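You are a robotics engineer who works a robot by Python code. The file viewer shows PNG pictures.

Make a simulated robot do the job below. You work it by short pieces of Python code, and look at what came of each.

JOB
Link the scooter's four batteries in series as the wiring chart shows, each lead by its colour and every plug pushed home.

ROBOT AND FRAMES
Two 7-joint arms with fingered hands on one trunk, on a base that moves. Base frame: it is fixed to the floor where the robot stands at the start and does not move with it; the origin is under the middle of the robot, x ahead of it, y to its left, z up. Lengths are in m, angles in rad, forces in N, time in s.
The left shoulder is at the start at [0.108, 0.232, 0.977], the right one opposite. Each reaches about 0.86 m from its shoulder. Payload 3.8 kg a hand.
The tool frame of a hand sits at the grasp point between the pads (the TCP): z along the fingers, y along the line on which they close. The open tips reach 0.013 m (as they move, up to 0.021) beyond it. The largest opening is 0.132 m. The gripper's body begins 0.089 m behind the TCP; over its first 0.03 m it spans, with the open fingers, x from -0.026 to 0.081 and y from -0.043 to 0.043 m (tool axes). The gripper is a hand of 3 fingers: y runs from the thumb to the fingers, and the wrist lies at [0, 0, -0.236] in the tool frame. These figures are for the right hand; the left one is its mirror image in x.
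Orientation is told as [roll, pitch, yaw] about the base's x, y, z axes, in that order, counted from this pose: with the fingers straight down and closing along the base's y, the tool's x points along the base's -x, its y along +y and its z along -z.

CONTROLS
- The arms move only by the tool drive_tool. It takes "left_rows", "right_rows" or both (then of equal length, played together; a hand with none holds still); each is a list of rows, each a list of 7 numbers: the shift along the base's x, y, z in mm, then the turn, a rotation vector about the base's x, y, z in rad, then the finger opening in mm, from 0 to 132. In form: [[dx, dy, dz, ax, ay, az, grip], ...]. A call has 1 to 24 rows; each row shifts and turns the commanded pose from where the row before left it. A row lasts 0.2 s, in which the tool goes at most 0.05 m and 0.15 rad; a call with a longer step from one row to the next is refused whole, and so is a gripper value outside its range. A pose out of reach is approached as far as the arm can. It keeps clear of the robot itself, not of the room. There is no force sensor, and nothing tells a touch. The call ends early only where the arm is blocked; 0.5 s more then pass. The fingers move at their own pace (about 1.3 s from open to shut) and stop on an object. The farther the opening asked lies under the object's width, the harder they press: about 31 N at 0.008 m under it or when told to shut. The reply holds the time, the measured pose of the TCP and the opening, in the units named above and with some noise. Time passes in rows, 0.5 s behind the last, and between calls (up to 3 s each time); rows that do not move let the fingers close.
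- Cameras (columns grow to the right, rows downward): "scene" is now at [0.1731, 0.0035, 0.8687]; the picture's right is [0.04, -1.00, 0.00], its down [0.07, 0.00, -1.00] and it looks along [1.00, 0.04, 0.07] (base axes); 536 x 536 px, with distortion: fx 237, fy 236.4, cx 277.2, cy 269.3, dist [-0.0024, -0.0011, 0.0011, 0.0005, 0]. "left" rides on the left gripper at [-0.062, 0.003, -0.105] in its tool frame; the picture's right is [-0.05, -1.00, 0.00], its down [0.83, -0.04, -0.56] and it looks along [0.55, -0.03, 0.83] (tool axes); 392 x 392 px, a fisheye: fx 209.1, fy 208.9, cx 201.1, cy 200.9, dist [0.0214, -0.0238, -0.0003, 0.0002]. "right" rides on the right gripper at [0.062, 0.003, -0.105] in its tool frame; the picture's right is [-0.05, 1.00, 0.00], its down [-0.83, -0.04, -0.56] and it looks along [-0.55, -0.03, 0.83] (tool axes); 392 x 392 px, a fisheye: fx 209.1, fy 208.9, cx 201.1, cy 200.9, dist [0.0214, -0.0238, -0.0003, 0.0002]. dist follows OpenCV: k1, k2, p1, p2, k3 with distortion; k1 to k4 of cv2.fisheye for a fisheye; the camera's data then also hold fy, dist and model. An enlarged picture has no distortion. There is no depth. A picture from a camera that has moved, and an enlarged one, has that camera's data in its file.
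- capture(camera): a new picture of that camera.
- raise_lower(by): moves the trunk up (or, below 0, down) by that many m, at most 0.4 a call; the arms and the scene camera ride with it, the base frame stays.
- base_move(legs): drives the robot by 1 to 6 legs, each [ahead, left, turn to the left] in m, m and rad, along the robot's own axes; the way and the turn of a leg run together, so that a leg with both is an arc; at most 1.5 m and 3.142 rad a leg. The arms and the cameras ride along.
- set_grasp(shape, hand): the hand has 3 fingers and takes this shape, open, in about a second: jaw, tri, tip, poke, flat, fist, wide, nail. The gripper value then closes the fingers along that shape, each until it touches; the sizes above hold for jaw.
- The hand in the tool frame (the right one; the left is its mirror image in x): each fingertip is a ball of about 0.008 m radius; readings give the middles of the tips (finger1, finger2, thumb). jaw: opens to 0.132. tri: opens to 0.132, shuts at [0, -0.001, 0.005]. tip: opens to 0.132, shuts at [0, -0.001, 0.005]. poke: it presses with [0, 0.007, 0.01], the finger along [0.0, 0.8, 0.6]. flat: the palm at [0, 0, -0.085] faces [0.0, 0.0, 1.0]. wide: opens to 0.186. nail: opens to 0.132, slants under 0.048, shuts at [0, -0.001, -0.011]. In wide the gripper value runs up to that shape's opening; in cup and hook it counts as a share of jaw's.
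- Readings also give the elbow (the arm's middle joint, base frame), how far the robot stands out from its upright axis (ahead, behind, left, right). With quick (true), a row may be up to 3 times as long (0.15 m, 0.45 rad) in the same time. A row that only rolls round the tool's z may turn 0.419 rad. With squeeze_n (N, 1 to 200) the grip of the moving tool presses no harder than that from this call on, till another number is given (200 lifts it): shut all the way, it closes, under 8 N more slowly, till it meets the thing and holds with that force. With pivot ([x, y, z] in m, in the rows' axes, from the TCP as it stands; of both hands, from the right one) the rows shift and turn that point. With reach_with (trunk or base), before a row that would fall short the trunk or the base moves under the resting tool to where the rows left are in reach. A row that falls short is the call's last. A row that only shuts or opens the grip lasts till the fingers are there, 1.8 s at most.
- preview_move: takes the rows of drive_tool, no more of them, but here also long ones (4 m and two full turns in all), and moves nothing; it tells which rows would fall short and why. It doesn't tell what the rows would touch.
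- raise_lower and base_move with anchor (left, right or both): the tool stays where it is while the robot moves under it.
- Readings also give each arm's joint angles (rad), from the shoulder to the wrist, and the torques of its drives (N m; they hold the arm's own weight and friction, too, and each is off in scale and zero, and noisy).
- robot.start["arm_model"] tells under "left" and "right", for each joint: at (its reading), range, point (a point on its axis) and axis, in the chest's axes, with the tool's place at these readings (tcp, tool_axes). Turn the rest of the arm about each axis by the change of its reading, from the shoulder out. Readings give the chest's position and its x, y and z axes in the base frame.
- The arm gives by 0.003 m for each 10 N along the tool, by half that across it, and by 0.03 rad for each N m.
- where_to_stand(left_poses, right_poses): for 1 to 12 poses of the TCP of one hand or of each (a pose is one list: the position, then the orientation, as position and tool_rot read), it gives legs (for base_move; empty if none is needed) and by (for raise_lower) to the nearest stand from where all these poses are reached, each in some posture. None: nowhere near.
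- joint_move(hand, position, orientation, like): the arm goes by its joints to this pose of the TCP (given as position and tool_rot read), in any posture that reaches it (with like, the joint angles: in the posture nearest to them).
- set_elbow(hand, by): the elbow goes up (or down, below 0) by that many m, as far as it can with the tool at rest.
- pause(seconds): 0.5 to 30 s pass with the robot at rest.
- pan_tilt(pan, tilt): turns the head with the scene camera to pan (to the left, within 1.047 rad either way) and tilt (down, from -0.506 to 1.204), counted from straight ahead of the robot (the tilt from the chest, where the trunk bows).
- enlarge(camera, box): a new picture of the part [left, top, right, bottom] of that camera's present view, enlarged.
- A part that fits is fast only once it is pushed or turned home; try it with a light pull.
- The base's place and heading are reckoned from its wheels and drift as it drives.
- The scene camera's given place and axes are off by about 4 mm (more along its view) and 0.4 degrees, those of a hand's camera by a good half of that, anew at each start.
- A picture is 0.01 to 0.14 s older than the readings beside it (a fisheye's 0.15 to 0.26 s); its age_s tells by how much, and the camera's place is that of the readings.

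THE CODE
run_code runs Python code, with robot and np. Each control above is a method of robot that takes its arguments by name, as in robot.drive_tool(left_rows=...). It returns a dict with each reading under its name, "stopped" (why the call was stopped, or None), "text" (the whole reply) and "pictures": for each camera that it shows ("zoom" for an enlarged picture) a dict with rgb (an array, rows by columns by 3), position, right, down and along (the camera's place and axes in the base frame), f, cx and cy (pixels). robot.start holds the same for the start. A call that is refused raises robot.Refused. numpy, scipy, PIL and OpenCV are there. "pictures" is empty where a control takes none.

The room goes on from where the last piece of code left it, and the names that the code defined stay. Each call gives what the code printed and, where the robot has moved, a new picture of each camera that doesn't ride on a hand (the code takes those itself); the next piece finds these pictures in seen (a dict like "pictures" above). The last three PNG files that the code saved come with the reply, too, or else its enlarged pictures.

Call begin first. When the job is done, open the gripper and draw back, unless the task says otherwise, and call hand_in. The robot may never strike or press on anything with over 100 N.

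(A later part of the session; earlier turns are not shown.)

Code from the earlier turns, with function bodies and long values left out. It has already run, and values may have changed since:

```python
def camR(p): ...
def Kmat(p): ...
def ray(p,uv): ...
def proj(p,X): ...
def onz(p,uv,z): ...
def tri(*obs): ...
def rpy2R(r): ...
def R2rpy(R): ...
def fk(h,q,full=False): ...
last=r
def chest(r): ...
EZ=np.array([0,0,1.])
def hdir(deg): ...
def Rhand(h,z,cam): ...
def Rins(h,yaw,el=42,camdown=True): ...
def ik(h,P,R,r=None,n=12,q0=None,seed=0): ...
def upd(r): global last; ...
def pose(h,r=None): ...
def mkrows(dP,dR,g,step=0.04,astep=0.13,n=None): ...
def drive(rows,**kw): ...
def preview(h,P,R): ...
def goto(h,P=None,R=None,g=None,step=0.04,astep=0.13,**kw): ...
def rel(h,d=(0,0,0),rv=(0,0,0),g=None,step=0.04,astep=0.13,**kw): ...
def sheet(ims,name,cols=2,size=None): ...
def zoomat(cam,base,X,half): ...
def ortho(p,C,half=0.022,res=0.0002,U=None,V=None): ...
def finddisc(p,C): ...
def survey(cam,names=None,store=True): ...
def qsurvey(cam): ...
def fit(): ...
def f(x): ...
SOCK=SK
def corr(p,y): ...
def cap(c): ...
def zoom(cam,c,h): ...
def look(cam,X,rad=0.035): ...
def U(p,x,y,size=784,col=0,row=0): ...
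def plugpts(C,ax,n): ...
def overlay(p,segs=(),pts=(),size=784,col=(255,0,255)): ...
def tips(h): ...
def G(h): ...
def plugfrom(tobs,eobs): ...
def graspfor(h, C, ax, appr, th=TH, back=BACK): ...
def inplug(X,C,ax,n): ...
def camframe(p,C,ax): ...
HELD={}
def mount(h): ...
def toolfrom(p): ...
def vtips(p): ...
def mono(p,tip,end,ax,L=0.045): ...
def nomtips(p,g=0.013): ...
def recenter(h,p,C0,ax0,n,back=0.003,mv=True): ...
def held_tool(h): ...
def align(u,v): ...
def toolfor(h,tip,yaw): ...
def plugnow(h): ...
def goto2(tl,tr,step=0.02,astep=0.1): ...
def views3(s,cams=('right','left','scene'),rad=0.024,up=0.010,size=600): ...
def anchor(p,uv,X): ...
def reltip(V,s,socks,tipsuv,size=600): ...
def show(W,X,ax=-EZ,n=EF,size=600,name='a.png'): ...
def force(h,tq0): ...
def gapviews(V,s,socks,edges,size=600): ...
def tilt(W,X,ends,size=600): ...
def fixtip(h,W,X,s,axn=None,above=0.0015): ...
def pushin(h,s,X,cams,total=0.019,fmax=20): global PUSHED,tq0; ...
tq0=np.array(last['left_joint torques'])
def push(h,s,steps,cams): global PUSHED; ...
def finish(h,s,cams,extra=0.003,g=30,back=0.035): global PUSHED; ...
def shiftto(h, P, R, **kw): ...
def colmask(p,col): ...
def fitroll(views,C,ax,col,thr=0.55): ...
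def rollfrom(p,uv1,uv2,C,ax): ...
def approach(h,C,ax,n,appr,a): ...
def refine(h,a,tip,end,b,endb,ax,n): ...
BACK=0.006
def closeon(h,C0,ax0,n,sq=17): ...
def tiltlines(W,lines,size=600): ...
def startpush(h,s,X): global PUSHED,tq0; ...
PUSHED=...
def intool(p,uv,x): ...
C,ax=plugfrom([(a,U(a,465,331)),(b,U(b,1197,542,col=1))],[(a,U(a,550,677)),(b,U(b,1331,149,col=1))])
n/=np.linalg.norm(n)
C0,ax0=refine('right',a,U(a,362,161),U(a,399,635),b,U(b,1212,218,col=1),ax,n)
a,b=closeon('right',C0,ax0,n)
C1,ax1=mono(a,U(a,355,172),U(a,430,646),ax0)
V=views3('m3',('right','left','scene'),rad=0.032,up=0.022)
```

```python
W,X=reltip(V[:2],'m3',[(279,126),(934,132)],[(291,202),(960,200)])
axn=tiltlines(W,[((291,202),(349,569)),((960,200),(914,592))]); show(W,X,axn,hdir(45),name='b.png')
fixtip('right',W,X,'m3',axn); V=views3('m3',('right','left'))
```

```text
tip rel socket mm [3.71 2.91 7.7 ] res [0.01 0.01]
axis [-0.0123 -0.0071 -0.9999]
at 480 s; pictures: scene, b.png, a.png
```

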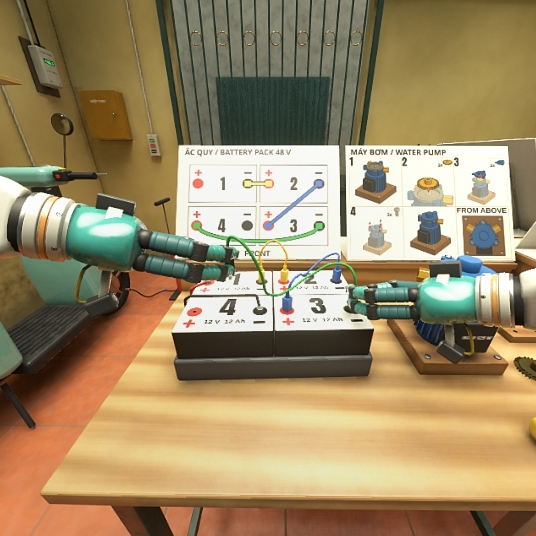

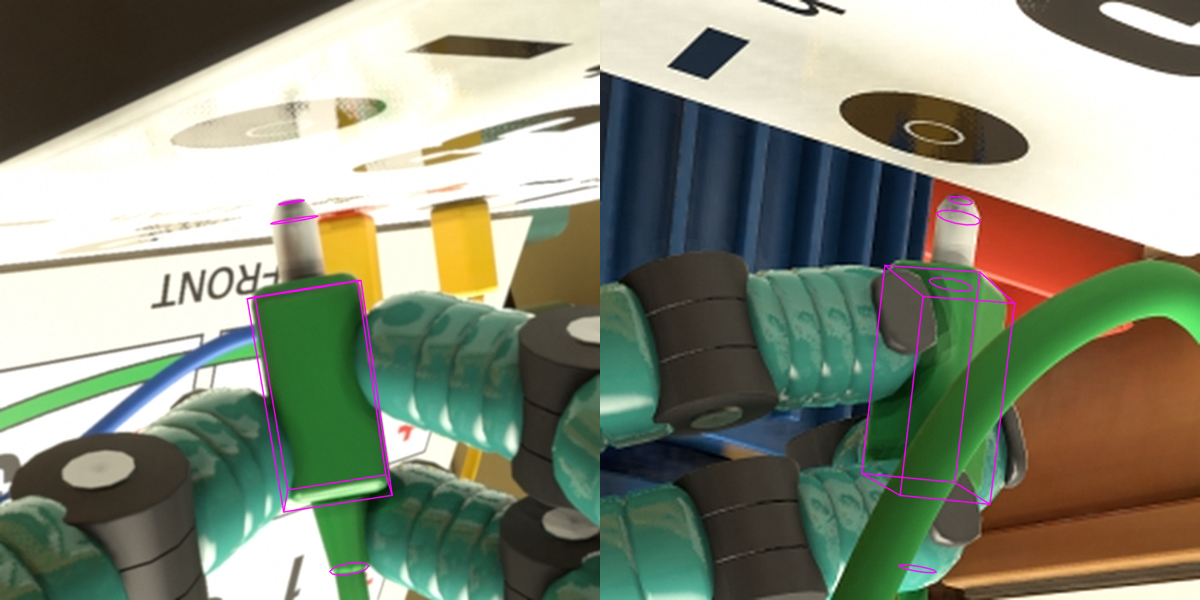

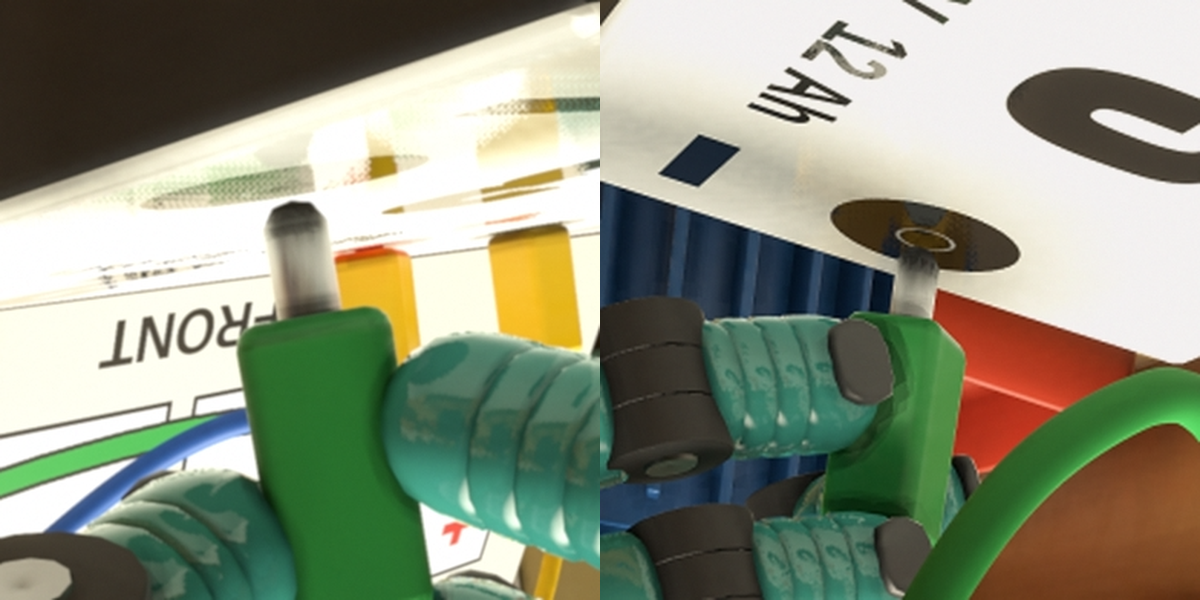

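```python
W,X=reltip(V[:2],'m3',[(287,183),(925,239)],[(292,204),(920,254)])
startpush('right','m3',X); push('right','m3',[0.006,0.005,0.004],('right','left'))
```

```text
tip rel socket mm [-0.37 -0.14  1.78] res [0.05 0.05]
0.006 [ 1.8  0.5 -5.7] [0.8153, -0.2492, 0.8678] [[0.0116, 0.0121, 0.0052], [-0.0118, 0.0114, 0.0051], [0.0002, -0.0117, 0.0033]]
0.011 [  1.2   1.4 -10.2] [0.8161, -0.2473, 0.8648] [[0.0116, 0.0121, 0.0052], [-0.0118, 0.0114, 0.0051], [0.0002, -0.0117, 0.0033]]
0.015 [ 2.1  0.8 -9.8] [0.8157, -0.2469, 0.8614] [[0.0116, 0.0121, 0.0052], [-0.0118, 0.0114, 0.0051], [0.0002, -0.0117, 0.0033]]
at 484 s; pictures: scene, a.png
```

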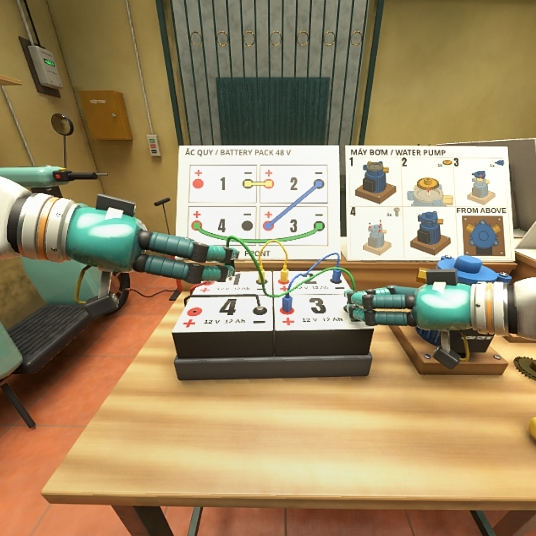

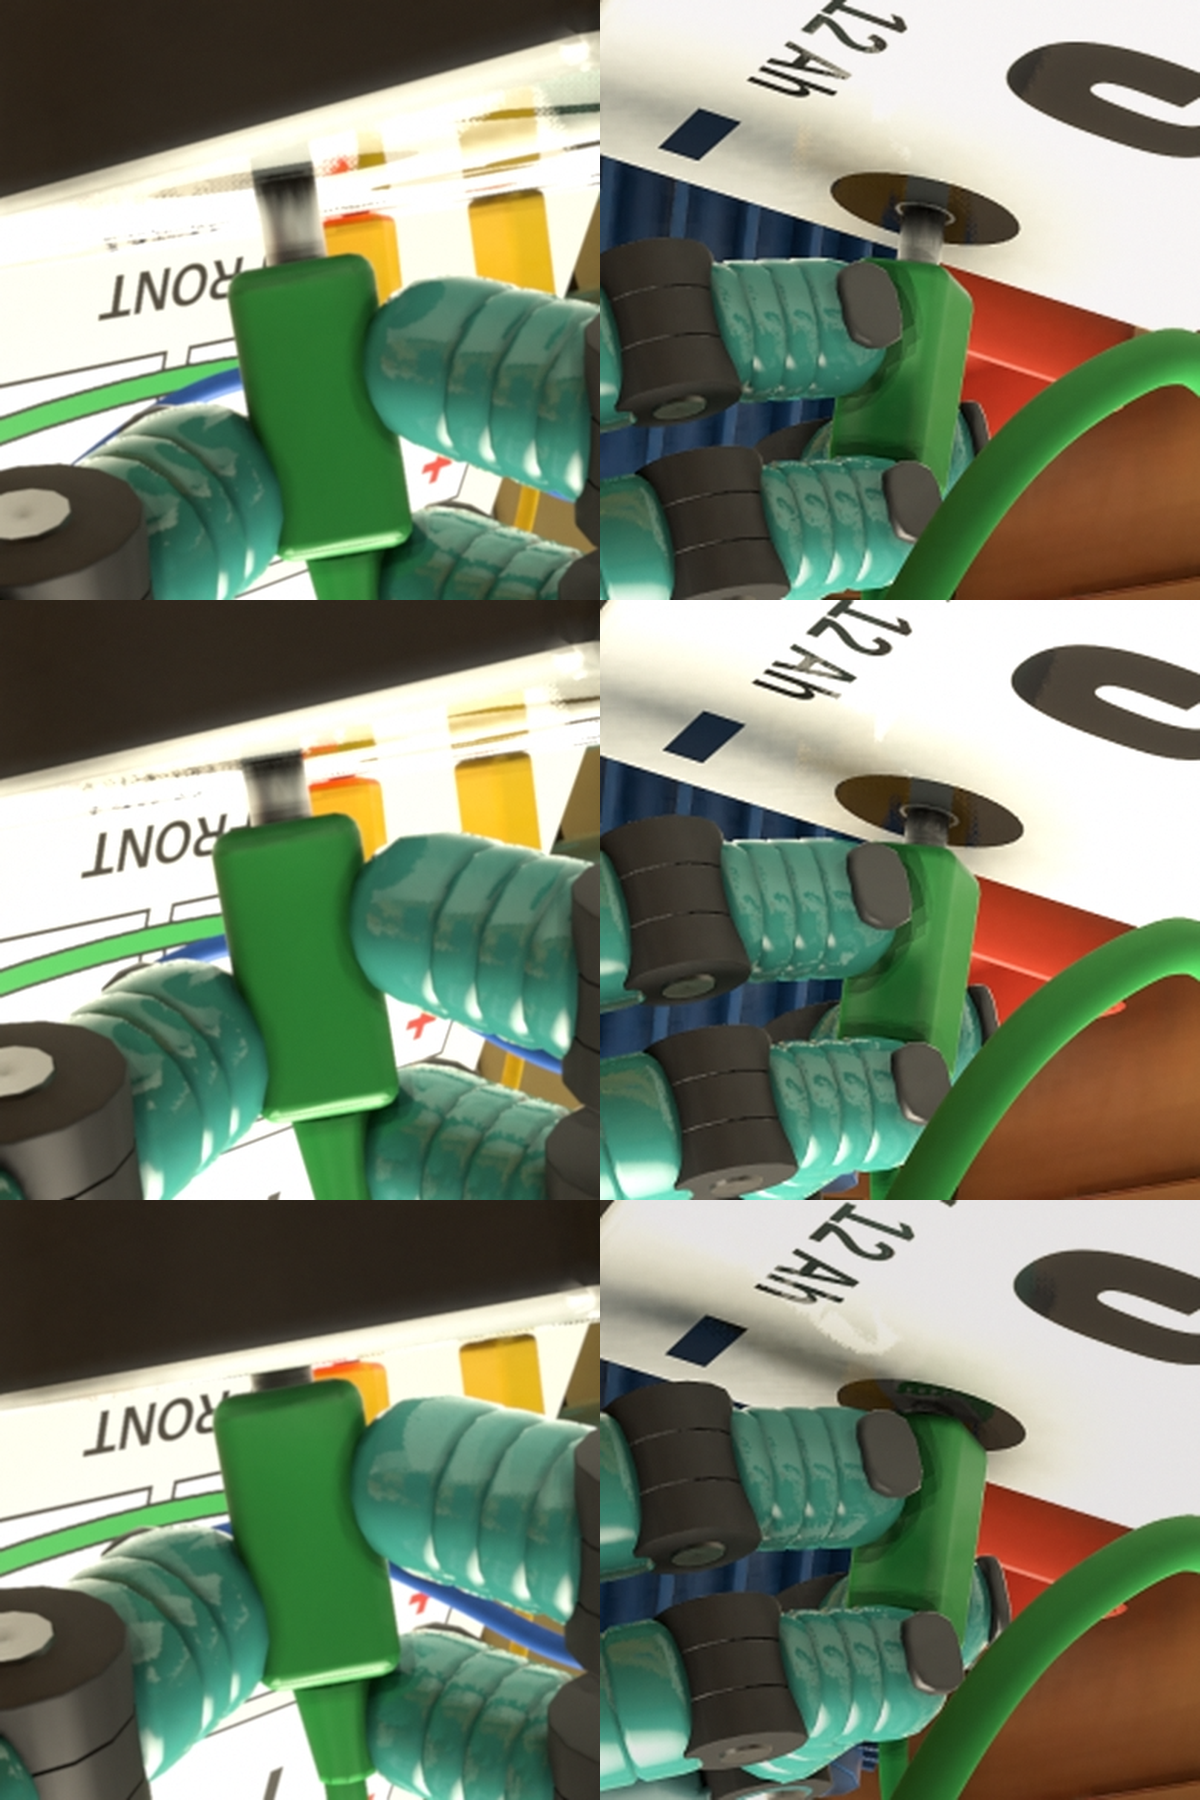

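```python
for i in range(2):
    rel('right',[0,0,-0.003],step=0.001); PUSHED+=0.003; print(force('right',tq0),last['right_position'])
finish('right','m3',('right','left'),extra=0.001,g=32)
P,T=pose('right'); rel('right',-0.035*T[:,2]+EZ*0.005,step=0.008); rel('right',[-0.03,-0.01,0.05],step=0.015)
sheet([cap('left'),cap('right')],'b.png',size=784)
```

```text
[  1.1   0.5 -11.3] [0.8163, -0.2473, 0.8605]
[  0.8   2.1 -17.4] [0.8163, -0.2473, 0.86]
seat [  1.7   1.9 -19.1] [0.8155, -0.2478, 0.8593]
neutral [-1.1 -1.3 -1.4] [0.8154, -0.2487, 0.8598]
pull [-0.9 -0.8  6.7] [0.8157, -0.2478, 0.8607]
at 493 s; pictures: scene, a.png, b.png
```

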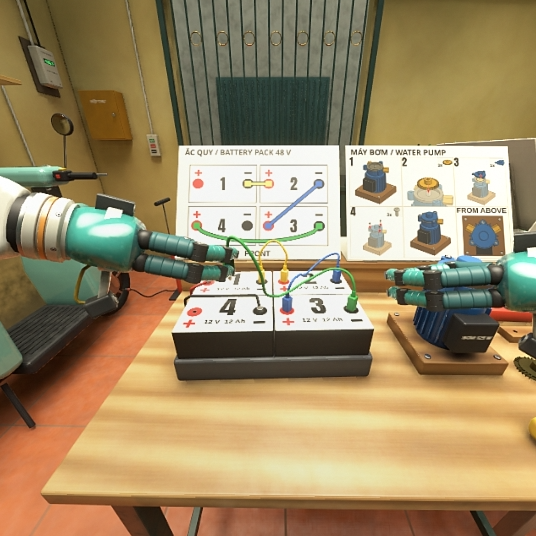

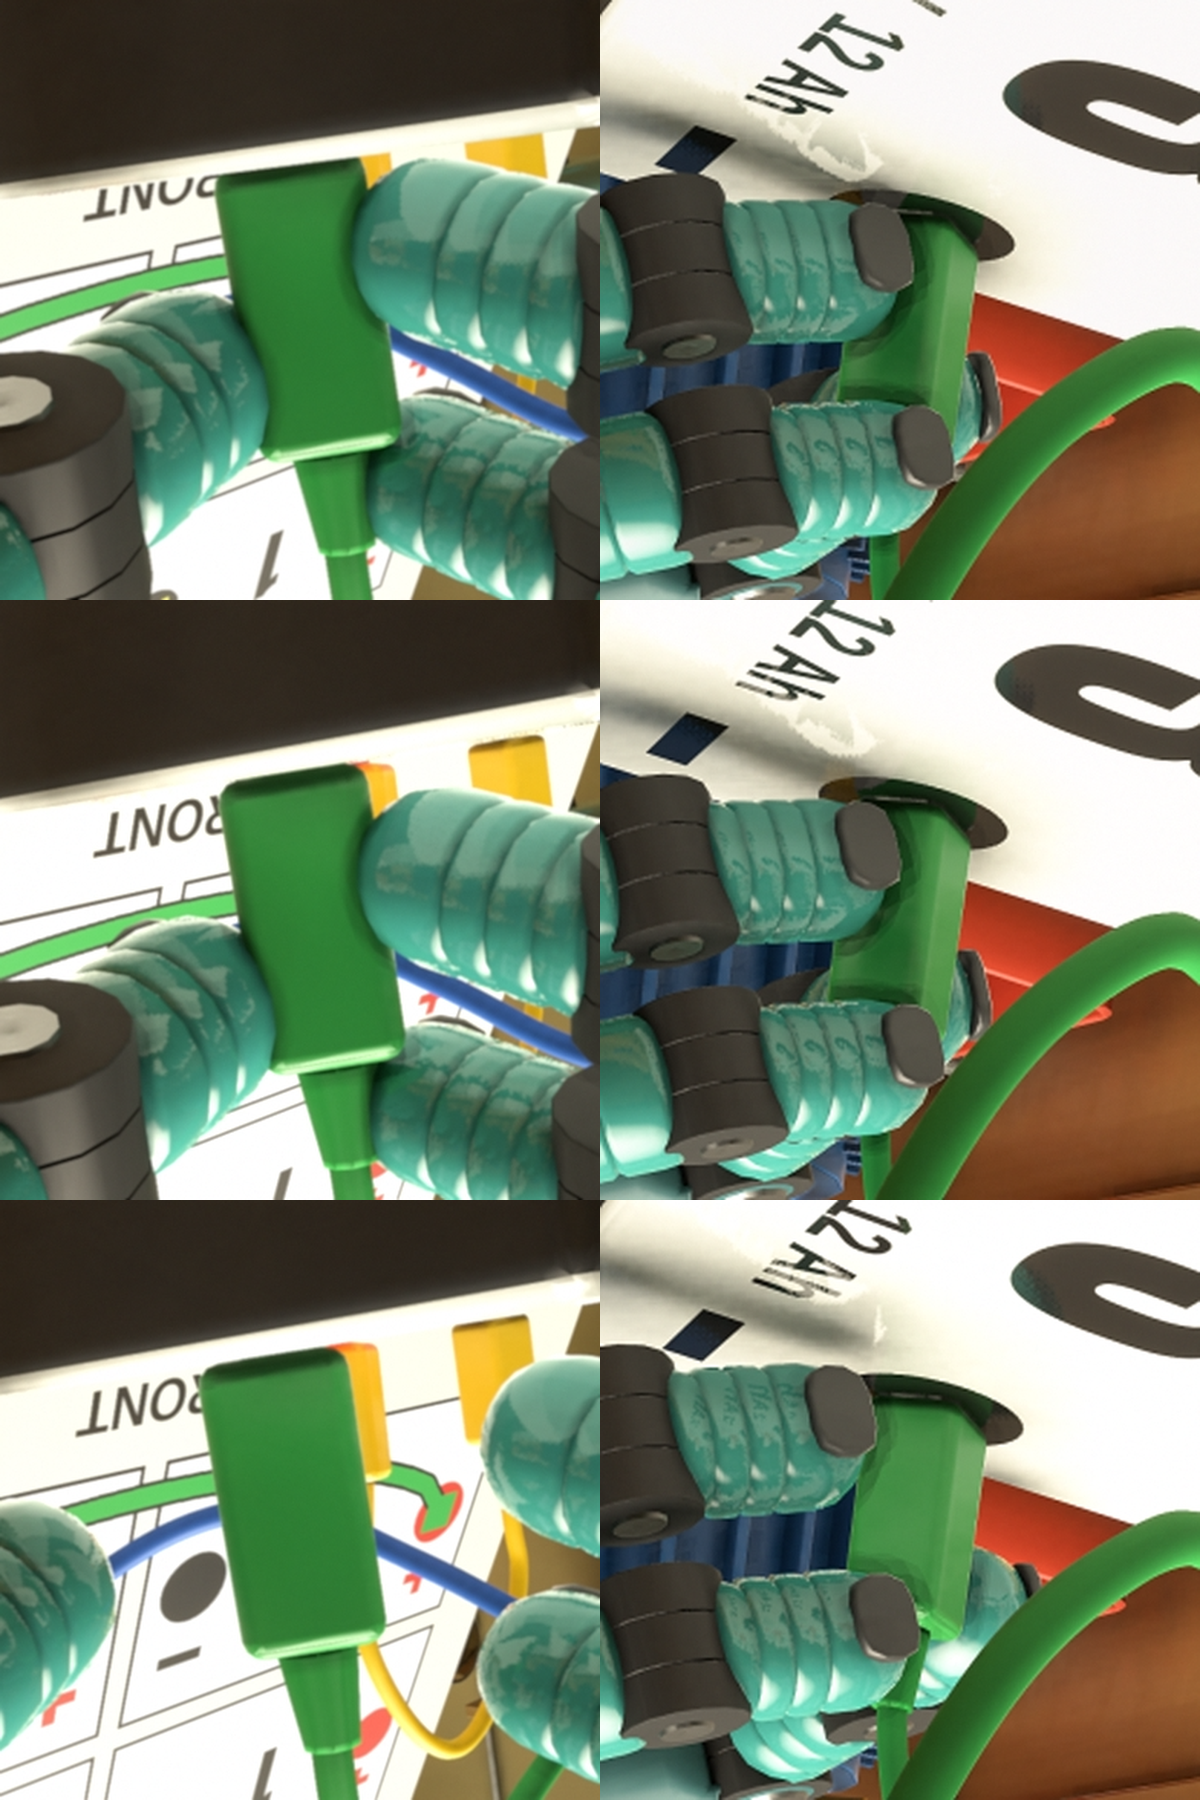

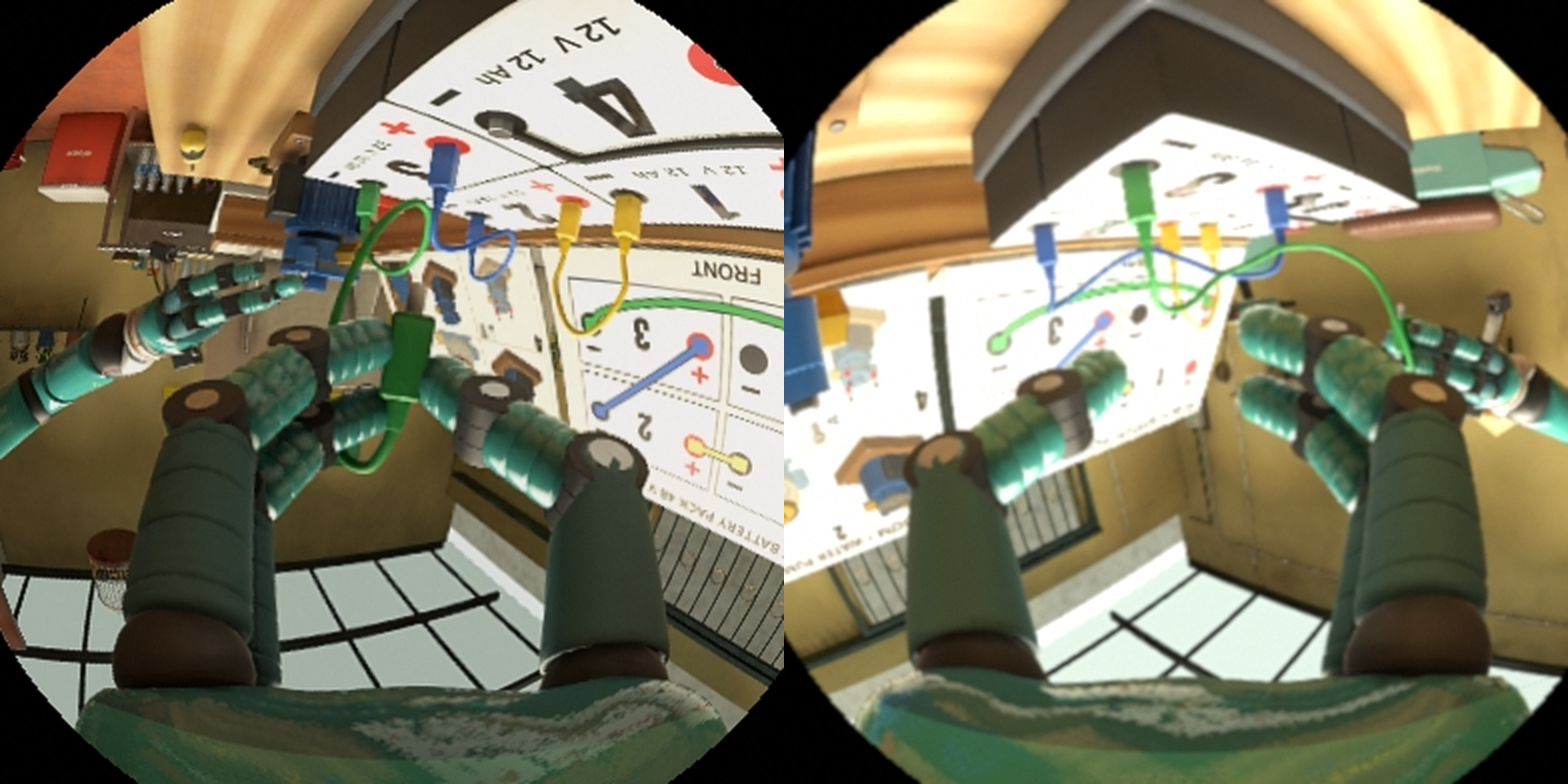

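```python
goto('left',*toolfor('left',SOCK['p4']+EZ*0.035,-52),step=0.01)
goto('right',[0.70,-0.22,0.96],Rins('right',60,30),g=60,step=0.02)
goto('right',SOCK['p4']-0.17*hdir(52)+EZ*0.08,Rins('right',58,30),step=0.02)
goto('left',*toolfor('left',SOCK['p4']+EZ*0.007,-52),step=0.008)
upd(robot.pause(seconds=0.5))
V=views3('p4',('left','right','scene'),rad=0.032,up=0.022)
```

```text
left at [0.8353 0.0194 0.9052] err mm [-0.4 -0.9  0.2] deg [-0.1  0.1 -0.5] q [ 0.95  1.19 -1.29  1.77  0.18  0.15 -0.4 ] open 0.0086
right at [ 0.6985 -0.2207  0.9582] err mm [-1.5 -0.7 -1.8] deg [-0.2 -0.2  0.2] q [ 1.47  1.43 -1.83  2.27 -0.46 -0.12  0.28] open 0.0595
right at [ 0.7195 -0.106   0.9205] err mm [ 0.2 -0.1  0.2] deg [-0.1  0.3  0.2] q [ 1.57  0.98 -1.93  2.18 -0.3  -0.49  0.29] open 0.0595
left at [0.8358 0.0207 0.8787] err mm [0.1 0.4 1.7] deg [-0.1  0.   0. ] q [ 0.88  1.14 -1.26  1.71  0.16  0.17 -0.44] open 0.0086
at 501 s; pictures: scene, a.png
```

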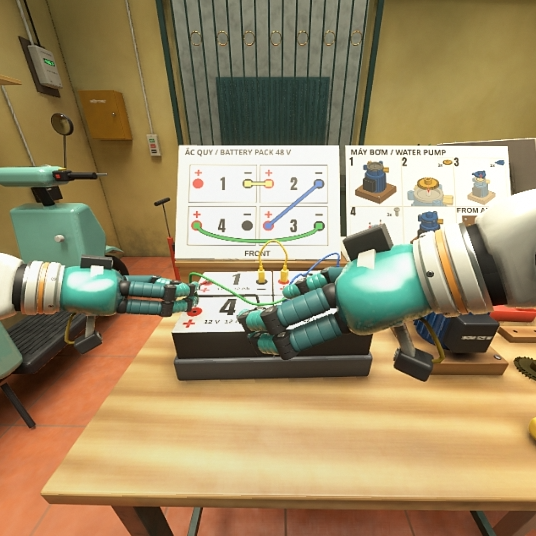

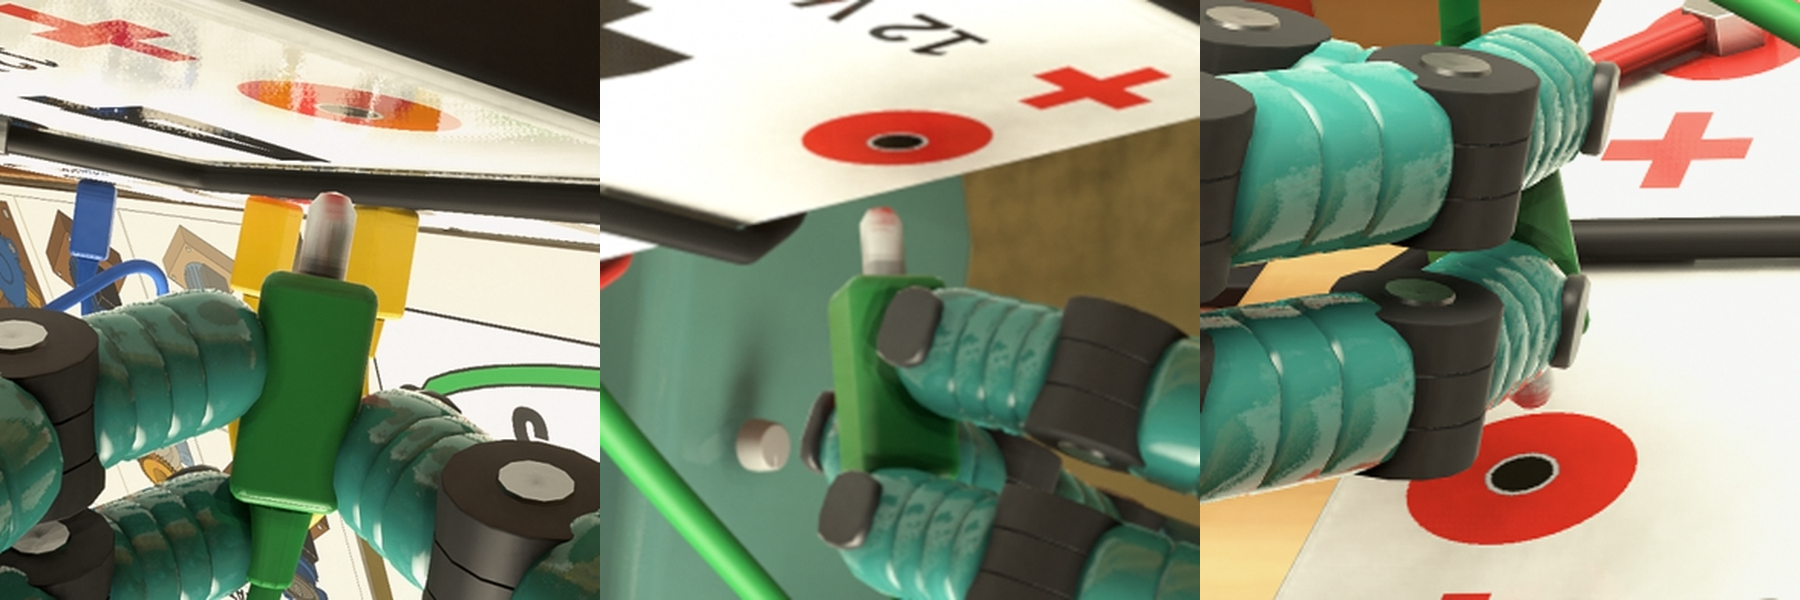

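```python
W,X=reltip(V,'p4',[(348,111),(897,142),(1523,472)],[(334,194),(878,210),(1529,401)])
axn=tiltlines(W[:2],[((334,194),(269,584)),((829,300),(846,460))]); show(W,X,axn,hdir(-52),name='b.png')
fixtip('left',W,X,'p4',axn); V=views3('p4',('left','right','scene'))
```

```text
tip rel socket mm [ 1.5  -1.96  8.5 ] res [0.18 0.41 0.41]
axis [ 0.033  -0.0472 -0.9983]
at 502 s; pictures: scene, b.png, a.png
```

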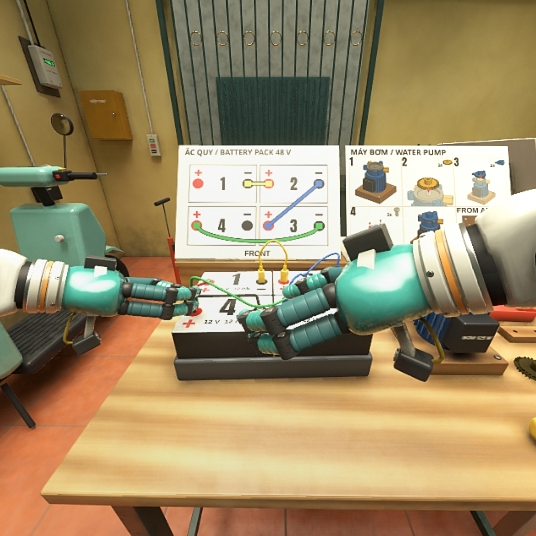

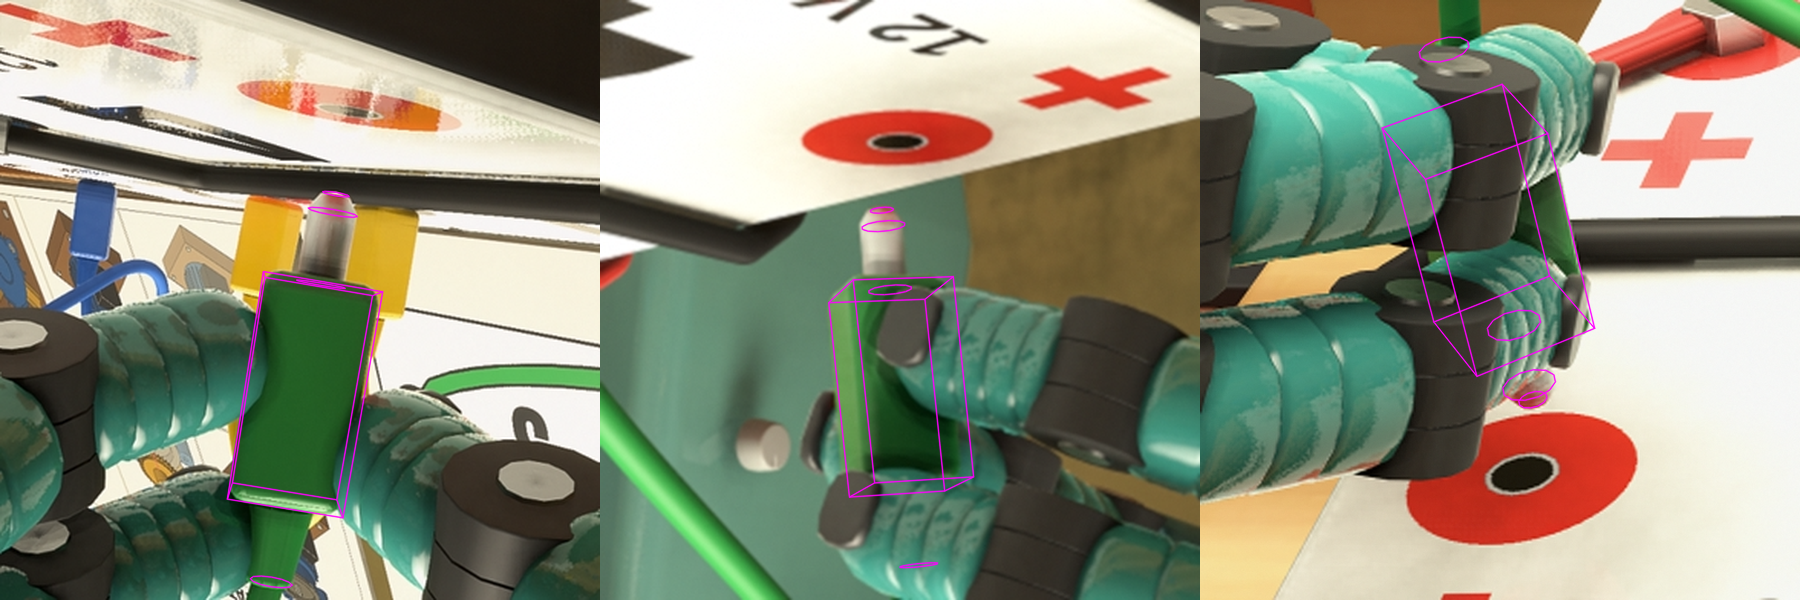

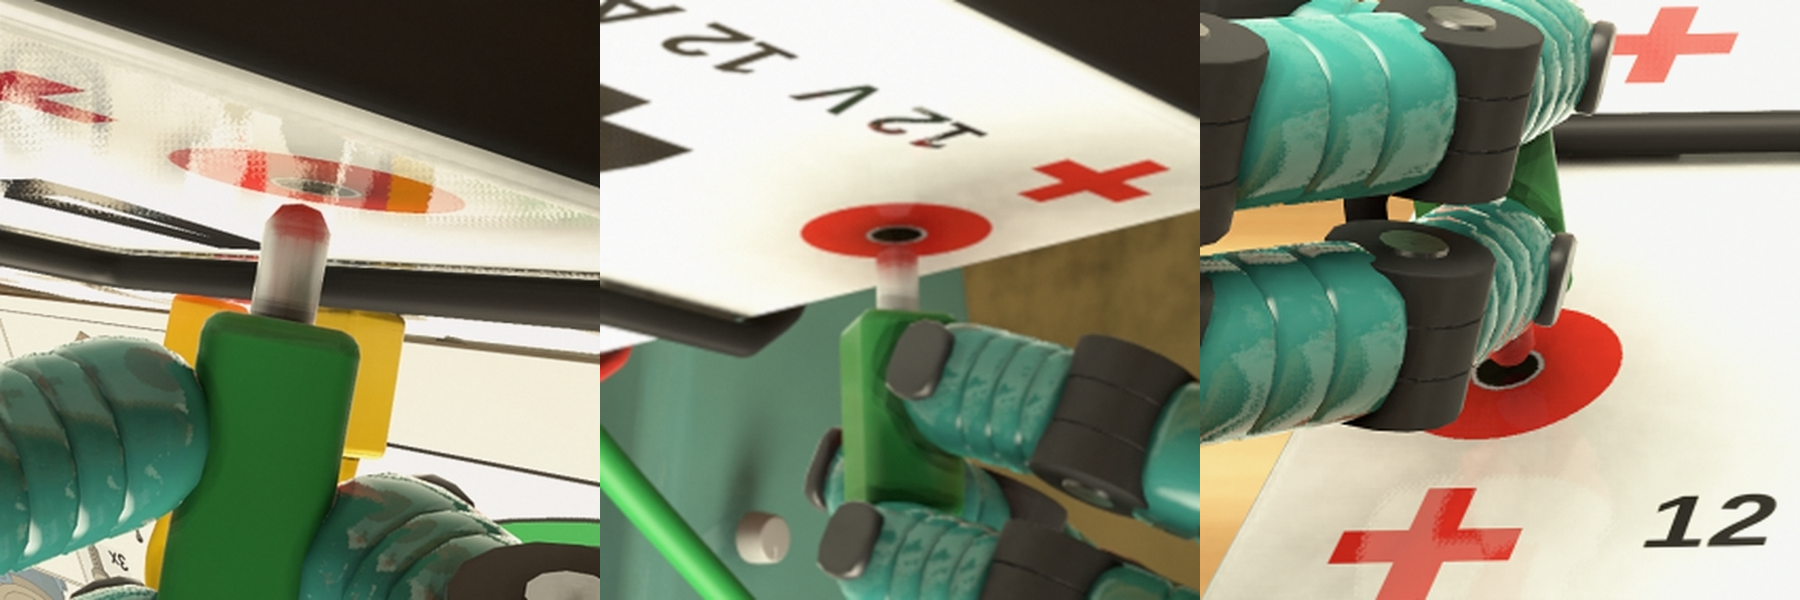

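```python
W,X=reltip(V,'p4',[(315,187),(896,234),(1508,371)],[(298,207),(896,250),(1515,359)])
print(W,X,SOCK['p4'])
print(pose('left'))
```

```text
tip rel socket mm [-0.64 -1.01  2.  ] res [0.28 0.33 0.16]
[{'position': array([0.7651, 0.1209, 0.8572]), 'right': array([ 0.8278,  0.5367, -0.1639]), 'down': array([0.0444, 0.2285, 0.9725]), 'along': array([ 0.5594, -0.8123,  0.1654]), 'f': 973.4, 'cx': 155.4, 'cy': 419.1, 'age_s': 0.199, 'rgb': array([[[209, 201, 179],
        [203, 196, 173],
        [198, 190, 167],
        ...,
        [ 30,  22,  14],
        [ 31,  23,  14],
        [ 31,  24,  14]],

       [[229, 222, 200],
        [223, 215, 194],
        [214, 206, 185],
        ...,
        [ 30,  22,  13],
        [ 30,  23,  13],
        [ 30,  23,  13]],

       [[239, 233, 214],
        [237, 230, 212],
        [232, 224, 205],
        ...,
        [ 31,  23,  14],
        [ 31,  23,  14],
        [ 30,  23,  14]],

       ...,

       [[194, 180, 148],
        [194, 180, 148],
        [189, 175, 144],
        ...,
        [152, 143, 125],
        [155, 147, 128],
        [156, 148, 128]],

       [[196, 180, 149],
        [194, 179, 148],
        [185, 170, 140],
        ...,
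        [151, 142, 123],
        [154, 146, 127],
        [156, 148, 128]],

       [[195, 178, 147],
        [194, 179, 148],
        [183, 168, 137],
        ...,
        [150, 142, 123],
        [154, 146, 127],
        [154, 147, 127]]], shape=(392, 392, 3), dtype=uint8), 'cam': 'left'}, {'position': array([ 0.6435, -0.2001,  0.9215]), 'right': array([-0.7789,  0.6255,  0.0455]), 'down': array([-0.0028, -0.076 ,  0.9971]), 'along': array([0.6271, 0.7765, 0.061 ]), 'f': 1462.4, 'cx': 285.6, 'cy': 656.2, 'age_s': 0.219, 'rgb': array([[[247, 247, 242],
        [242, 241, 234],
        [218, 216, 207],
        ...,
        [ 41,  33,  26],
        [ 39,  32,  25],
        [ 39,  32,  25]],

       [[239, 238, 230],
        [219, 218, 209],
        [185, 182, 172],
        ...,
        [ 39,  32,  25],
        [ 39,  33,  26],
        [ 40,  33,  26]],

       [[204, 202, 191],
        [175, 173, 161],
        [133, 130, 118],
        ...,
        [ 40,  33,  25],
        [ 38,  32,  24],
        [ 39,  33,  25]],

       ...,

       [[ 80, 111,  92],
        [ 79, 111,  92],
        [ 79, 110,  92],
        ...,
        [ 36,  70,  51],
        [ 39,  73,  53],
        [ 41,  74,  55]],

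       [[ 81, 111,  93],
        [ 81, 111,  94],
        [ 81, 111,  94],
        ...,
        [ 30,  67,  49],
        [ 31,  69,  50],
        [ 31,  69,  50]],

       [[ 81, 111,  93],
        [ 80, 110,  93],
        [ 80, 110,  93],
        ...,
        [ 30,  70,  51],
        [ 30,  70,  52],
        [ 28,  69,  50]]], shape=(392, 392, 3), dtype=uint8), 'cam': 'right'}, {'position': array([ 0.5037, -0.0868,  1.0747]), 'right': array([-0.0974, -0.9952,  0.002 ]), 'down': array([-0.4354,  0.0407, -0.8993]), 'along': array([ 0.8949, -0.0884, -0.4374]), 'f': 3167.4, 'cx': 1380.7, 'cy': -236.9, 'age_s': 0.129, 'rgb': array([[[ 57,  55,  48],
        [ 56,  55,  47],
        [ 58,  57,  49],
        ...,
        [245, 246, 245],
        [244, 246, 245],
        [244, 247, 246]],

       [[ 56,  54,  48],
        [ 58,  56,  50],
        [ 58,  56,  48],
        ...,
        [245, 246, 245],
        [245, 247, 245],
        [245, 247, 246]],

       [[ 56,  53,  47],
        [ 56,  54,  47],
        [ 56,  54,  47],
        ...,
        [246, 247, 245],
        [245, 247, 244],
        [246, 248, 246]],

       ...,

       [[210, 175, 119],
        [206, 179, 133],
        [204, 189, 153],
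        ...,
        [247, 248, 246],
        [246, 246, 245],
        [247, 246, 245]],

       [[197, 174, 130],
        [200, 182, 145],
        [207, 196, 166],
        ...,
        [247, 247, 246],
        [247, 247, 246],
        [247, 247, 246]],

       [[189, 174, 140],
        [196, 185, 154],
        [210, 202, 174],
        ...,
        [246, 245, 245],
        [246, 246, 246],
        [246, 246, 246]]], shape=(536, 536, 3), dtype=uint8), 'cam': 'scene'}] [0.8358 0.0163 0.8422] [0.8365 0.0173 0.8403]
(array([0.8354, 0.021 , 0.8721]), array([[ 0.3029, -0.8432,  0.4441],
       [-0.2848, -0.5248, -0.8022],
       [ 0.9095,  0.1165, -0.3991]]))
at 502 s; pictures: none, as the robot has not moved
```

```python
startpush('left','p4',X); push('left','p4',[0.006,0.005,0.004],('left','right'))
```

```text
0.006 [ 2.1 -1.8 -6.8] [0.8357, 0.0213, 0.8675] [[-0.0115, 0.0125, 0.005], [0.0122, 0.0104, 0.004], [0.0002, -0.0117, 0.0025]]
0.011 [  2.9  -2.6 -11.6] [0.8355, 0.021, 0.865] [[-0.0115, 0.0125, 0.005], [0.0122, 0.0104, 0.004], [0.0002, -0.0117, 0.0025]]
0.015 [  3.2  -2.5 -10.5] [0.8359, 0.0229, 0.8607] [[-0.0115, 0.0125, 0.005], [0.0122, 0.0104, 0.004], [0.0002, -0.0117, 0.0025]]
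at 506 s; pictures: scene, a.png
```

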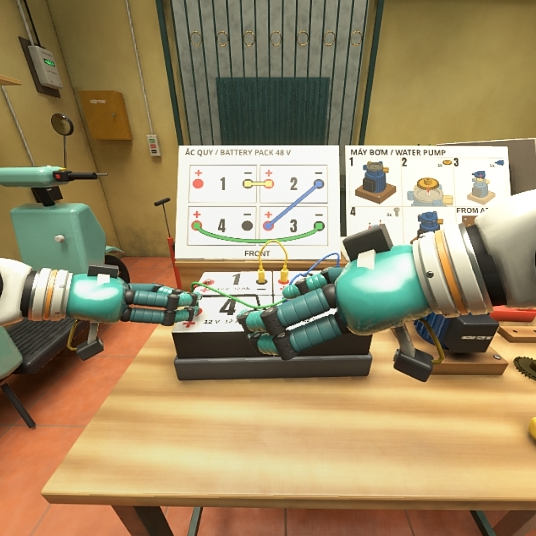

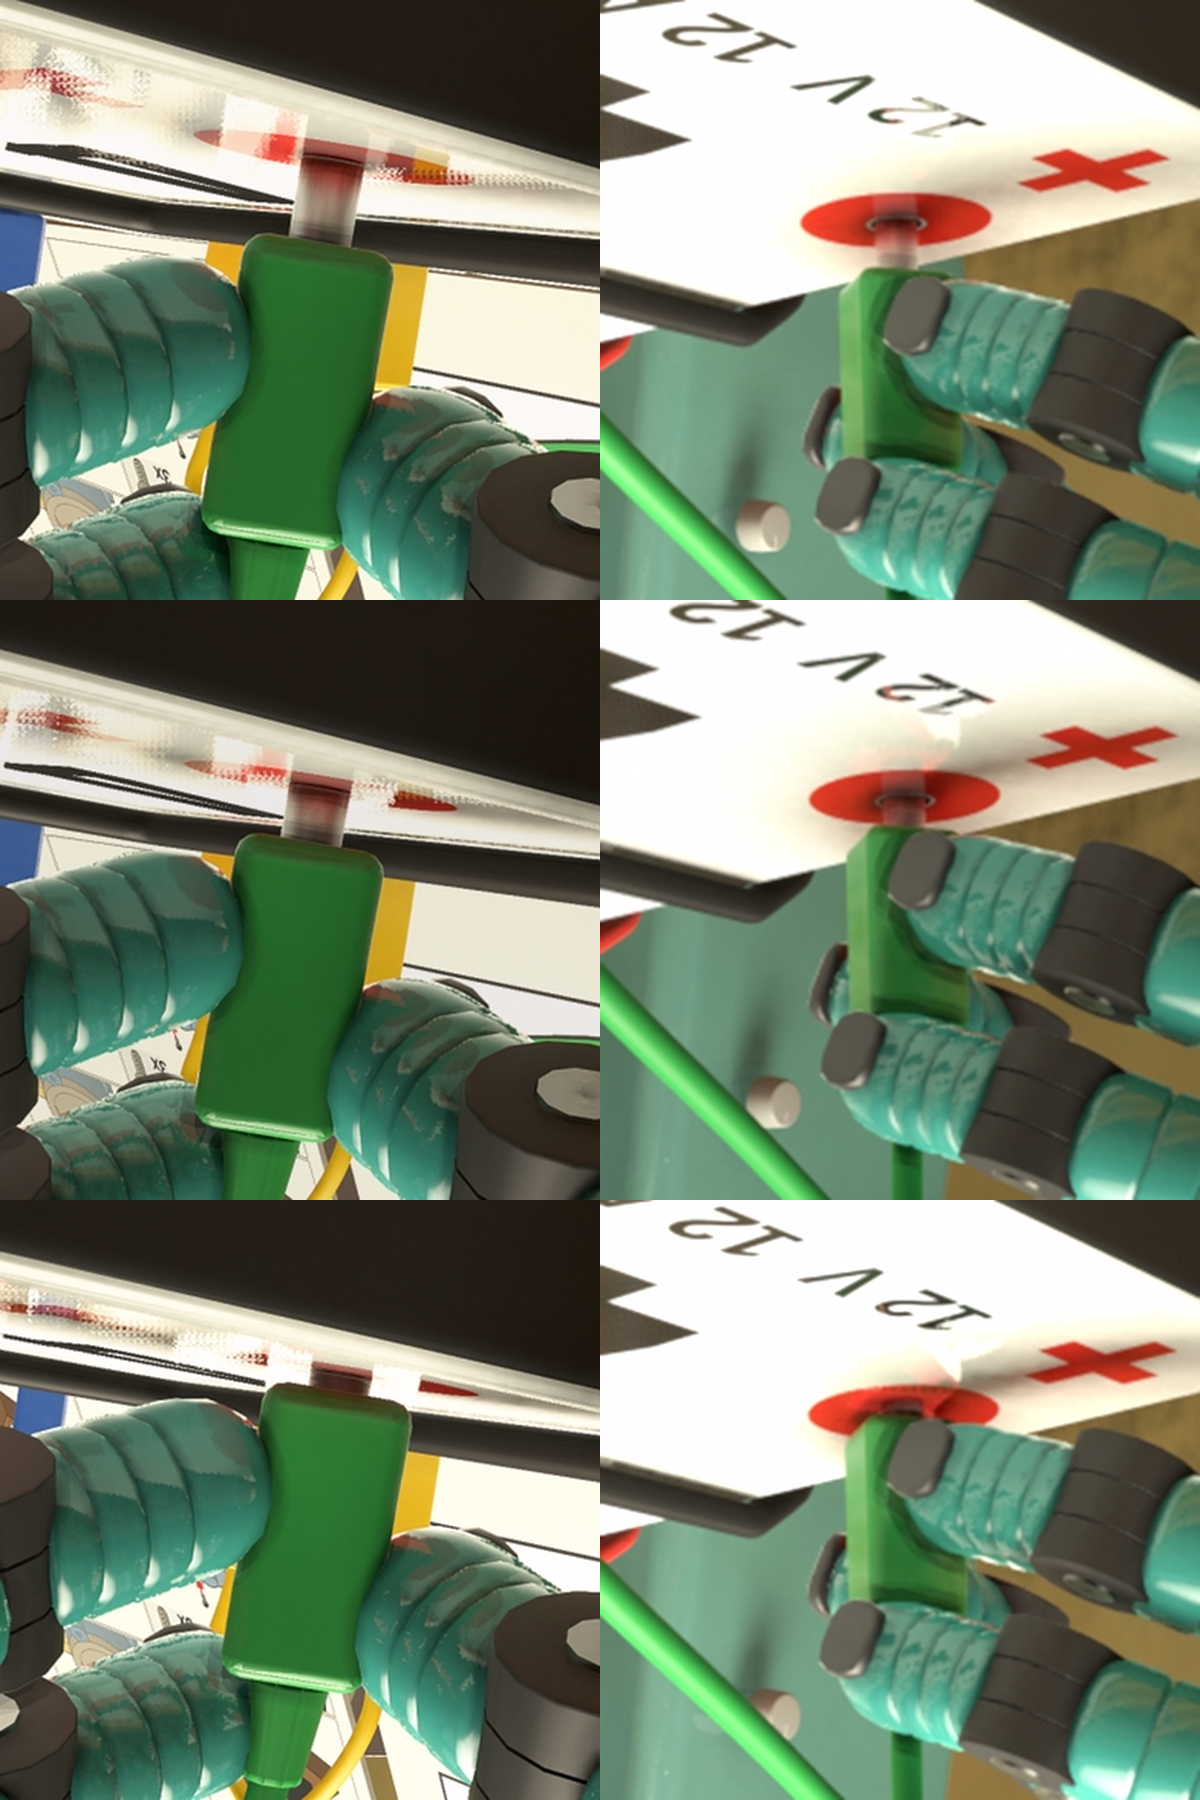

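```python
push('left','p4',[0.003,0.003],('left','right'))
```

```text
0.018 [  3.6  -3.7 -14.1] [0.8359, 0.0216, 0.8599] [[-0.0115, 0.0125, 0.005], [0.0122, 0.0104, 0.004], [0.0002, -0.0117, 0.0025]]
0.021 [  4.1  -3.8 -20. ] [0.8359, 0.0219, 0.8594] [[-0.0115, 0.0125, 0.005], [0.0122, 0.0104, 0.004], [0.0002, -0.0117, 0.0025]]
at 508 s; pictures: scene, a.png
```

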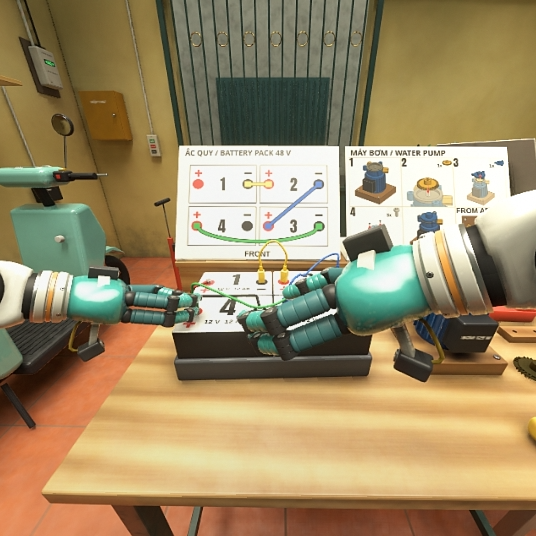

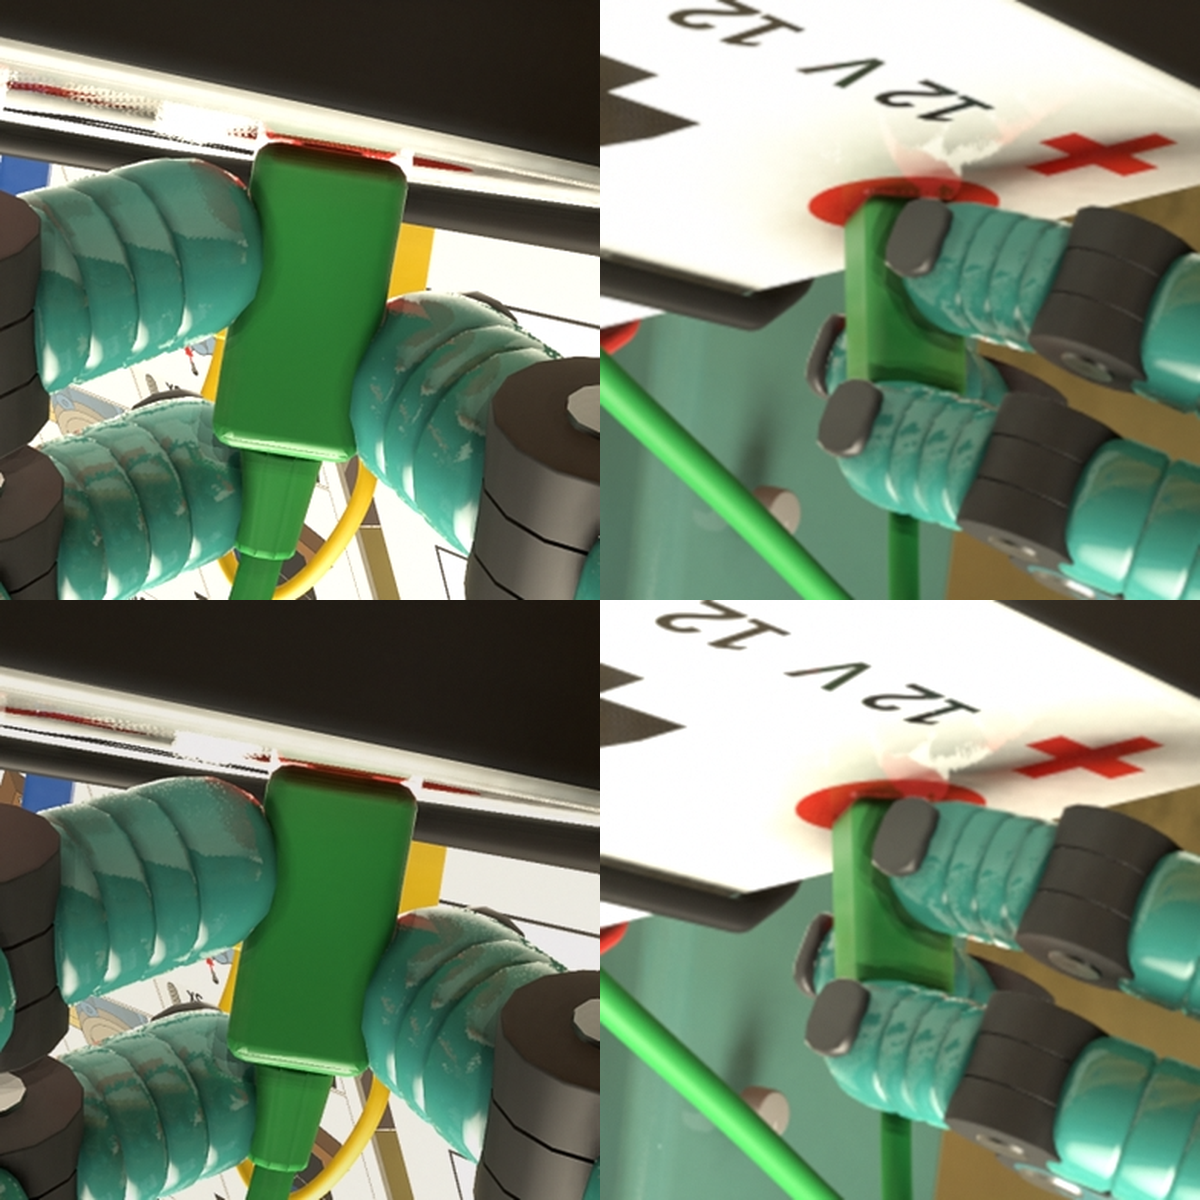

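```python
finish('left','p4',('left','right'),extra=0.001,g=32)
```

```text
seat [  4.4  -5.1 -22. ] [0.8357, 0.0209, 0.8595]
neutral [ 1.5 -0.5 -3.3] [0.8358, 0.0213, 0.8599]
pull [0.8 0.9 4.1] [0.8369, 0.0221, 0.8602]
at 512 s; pictures: scene, a.png
```

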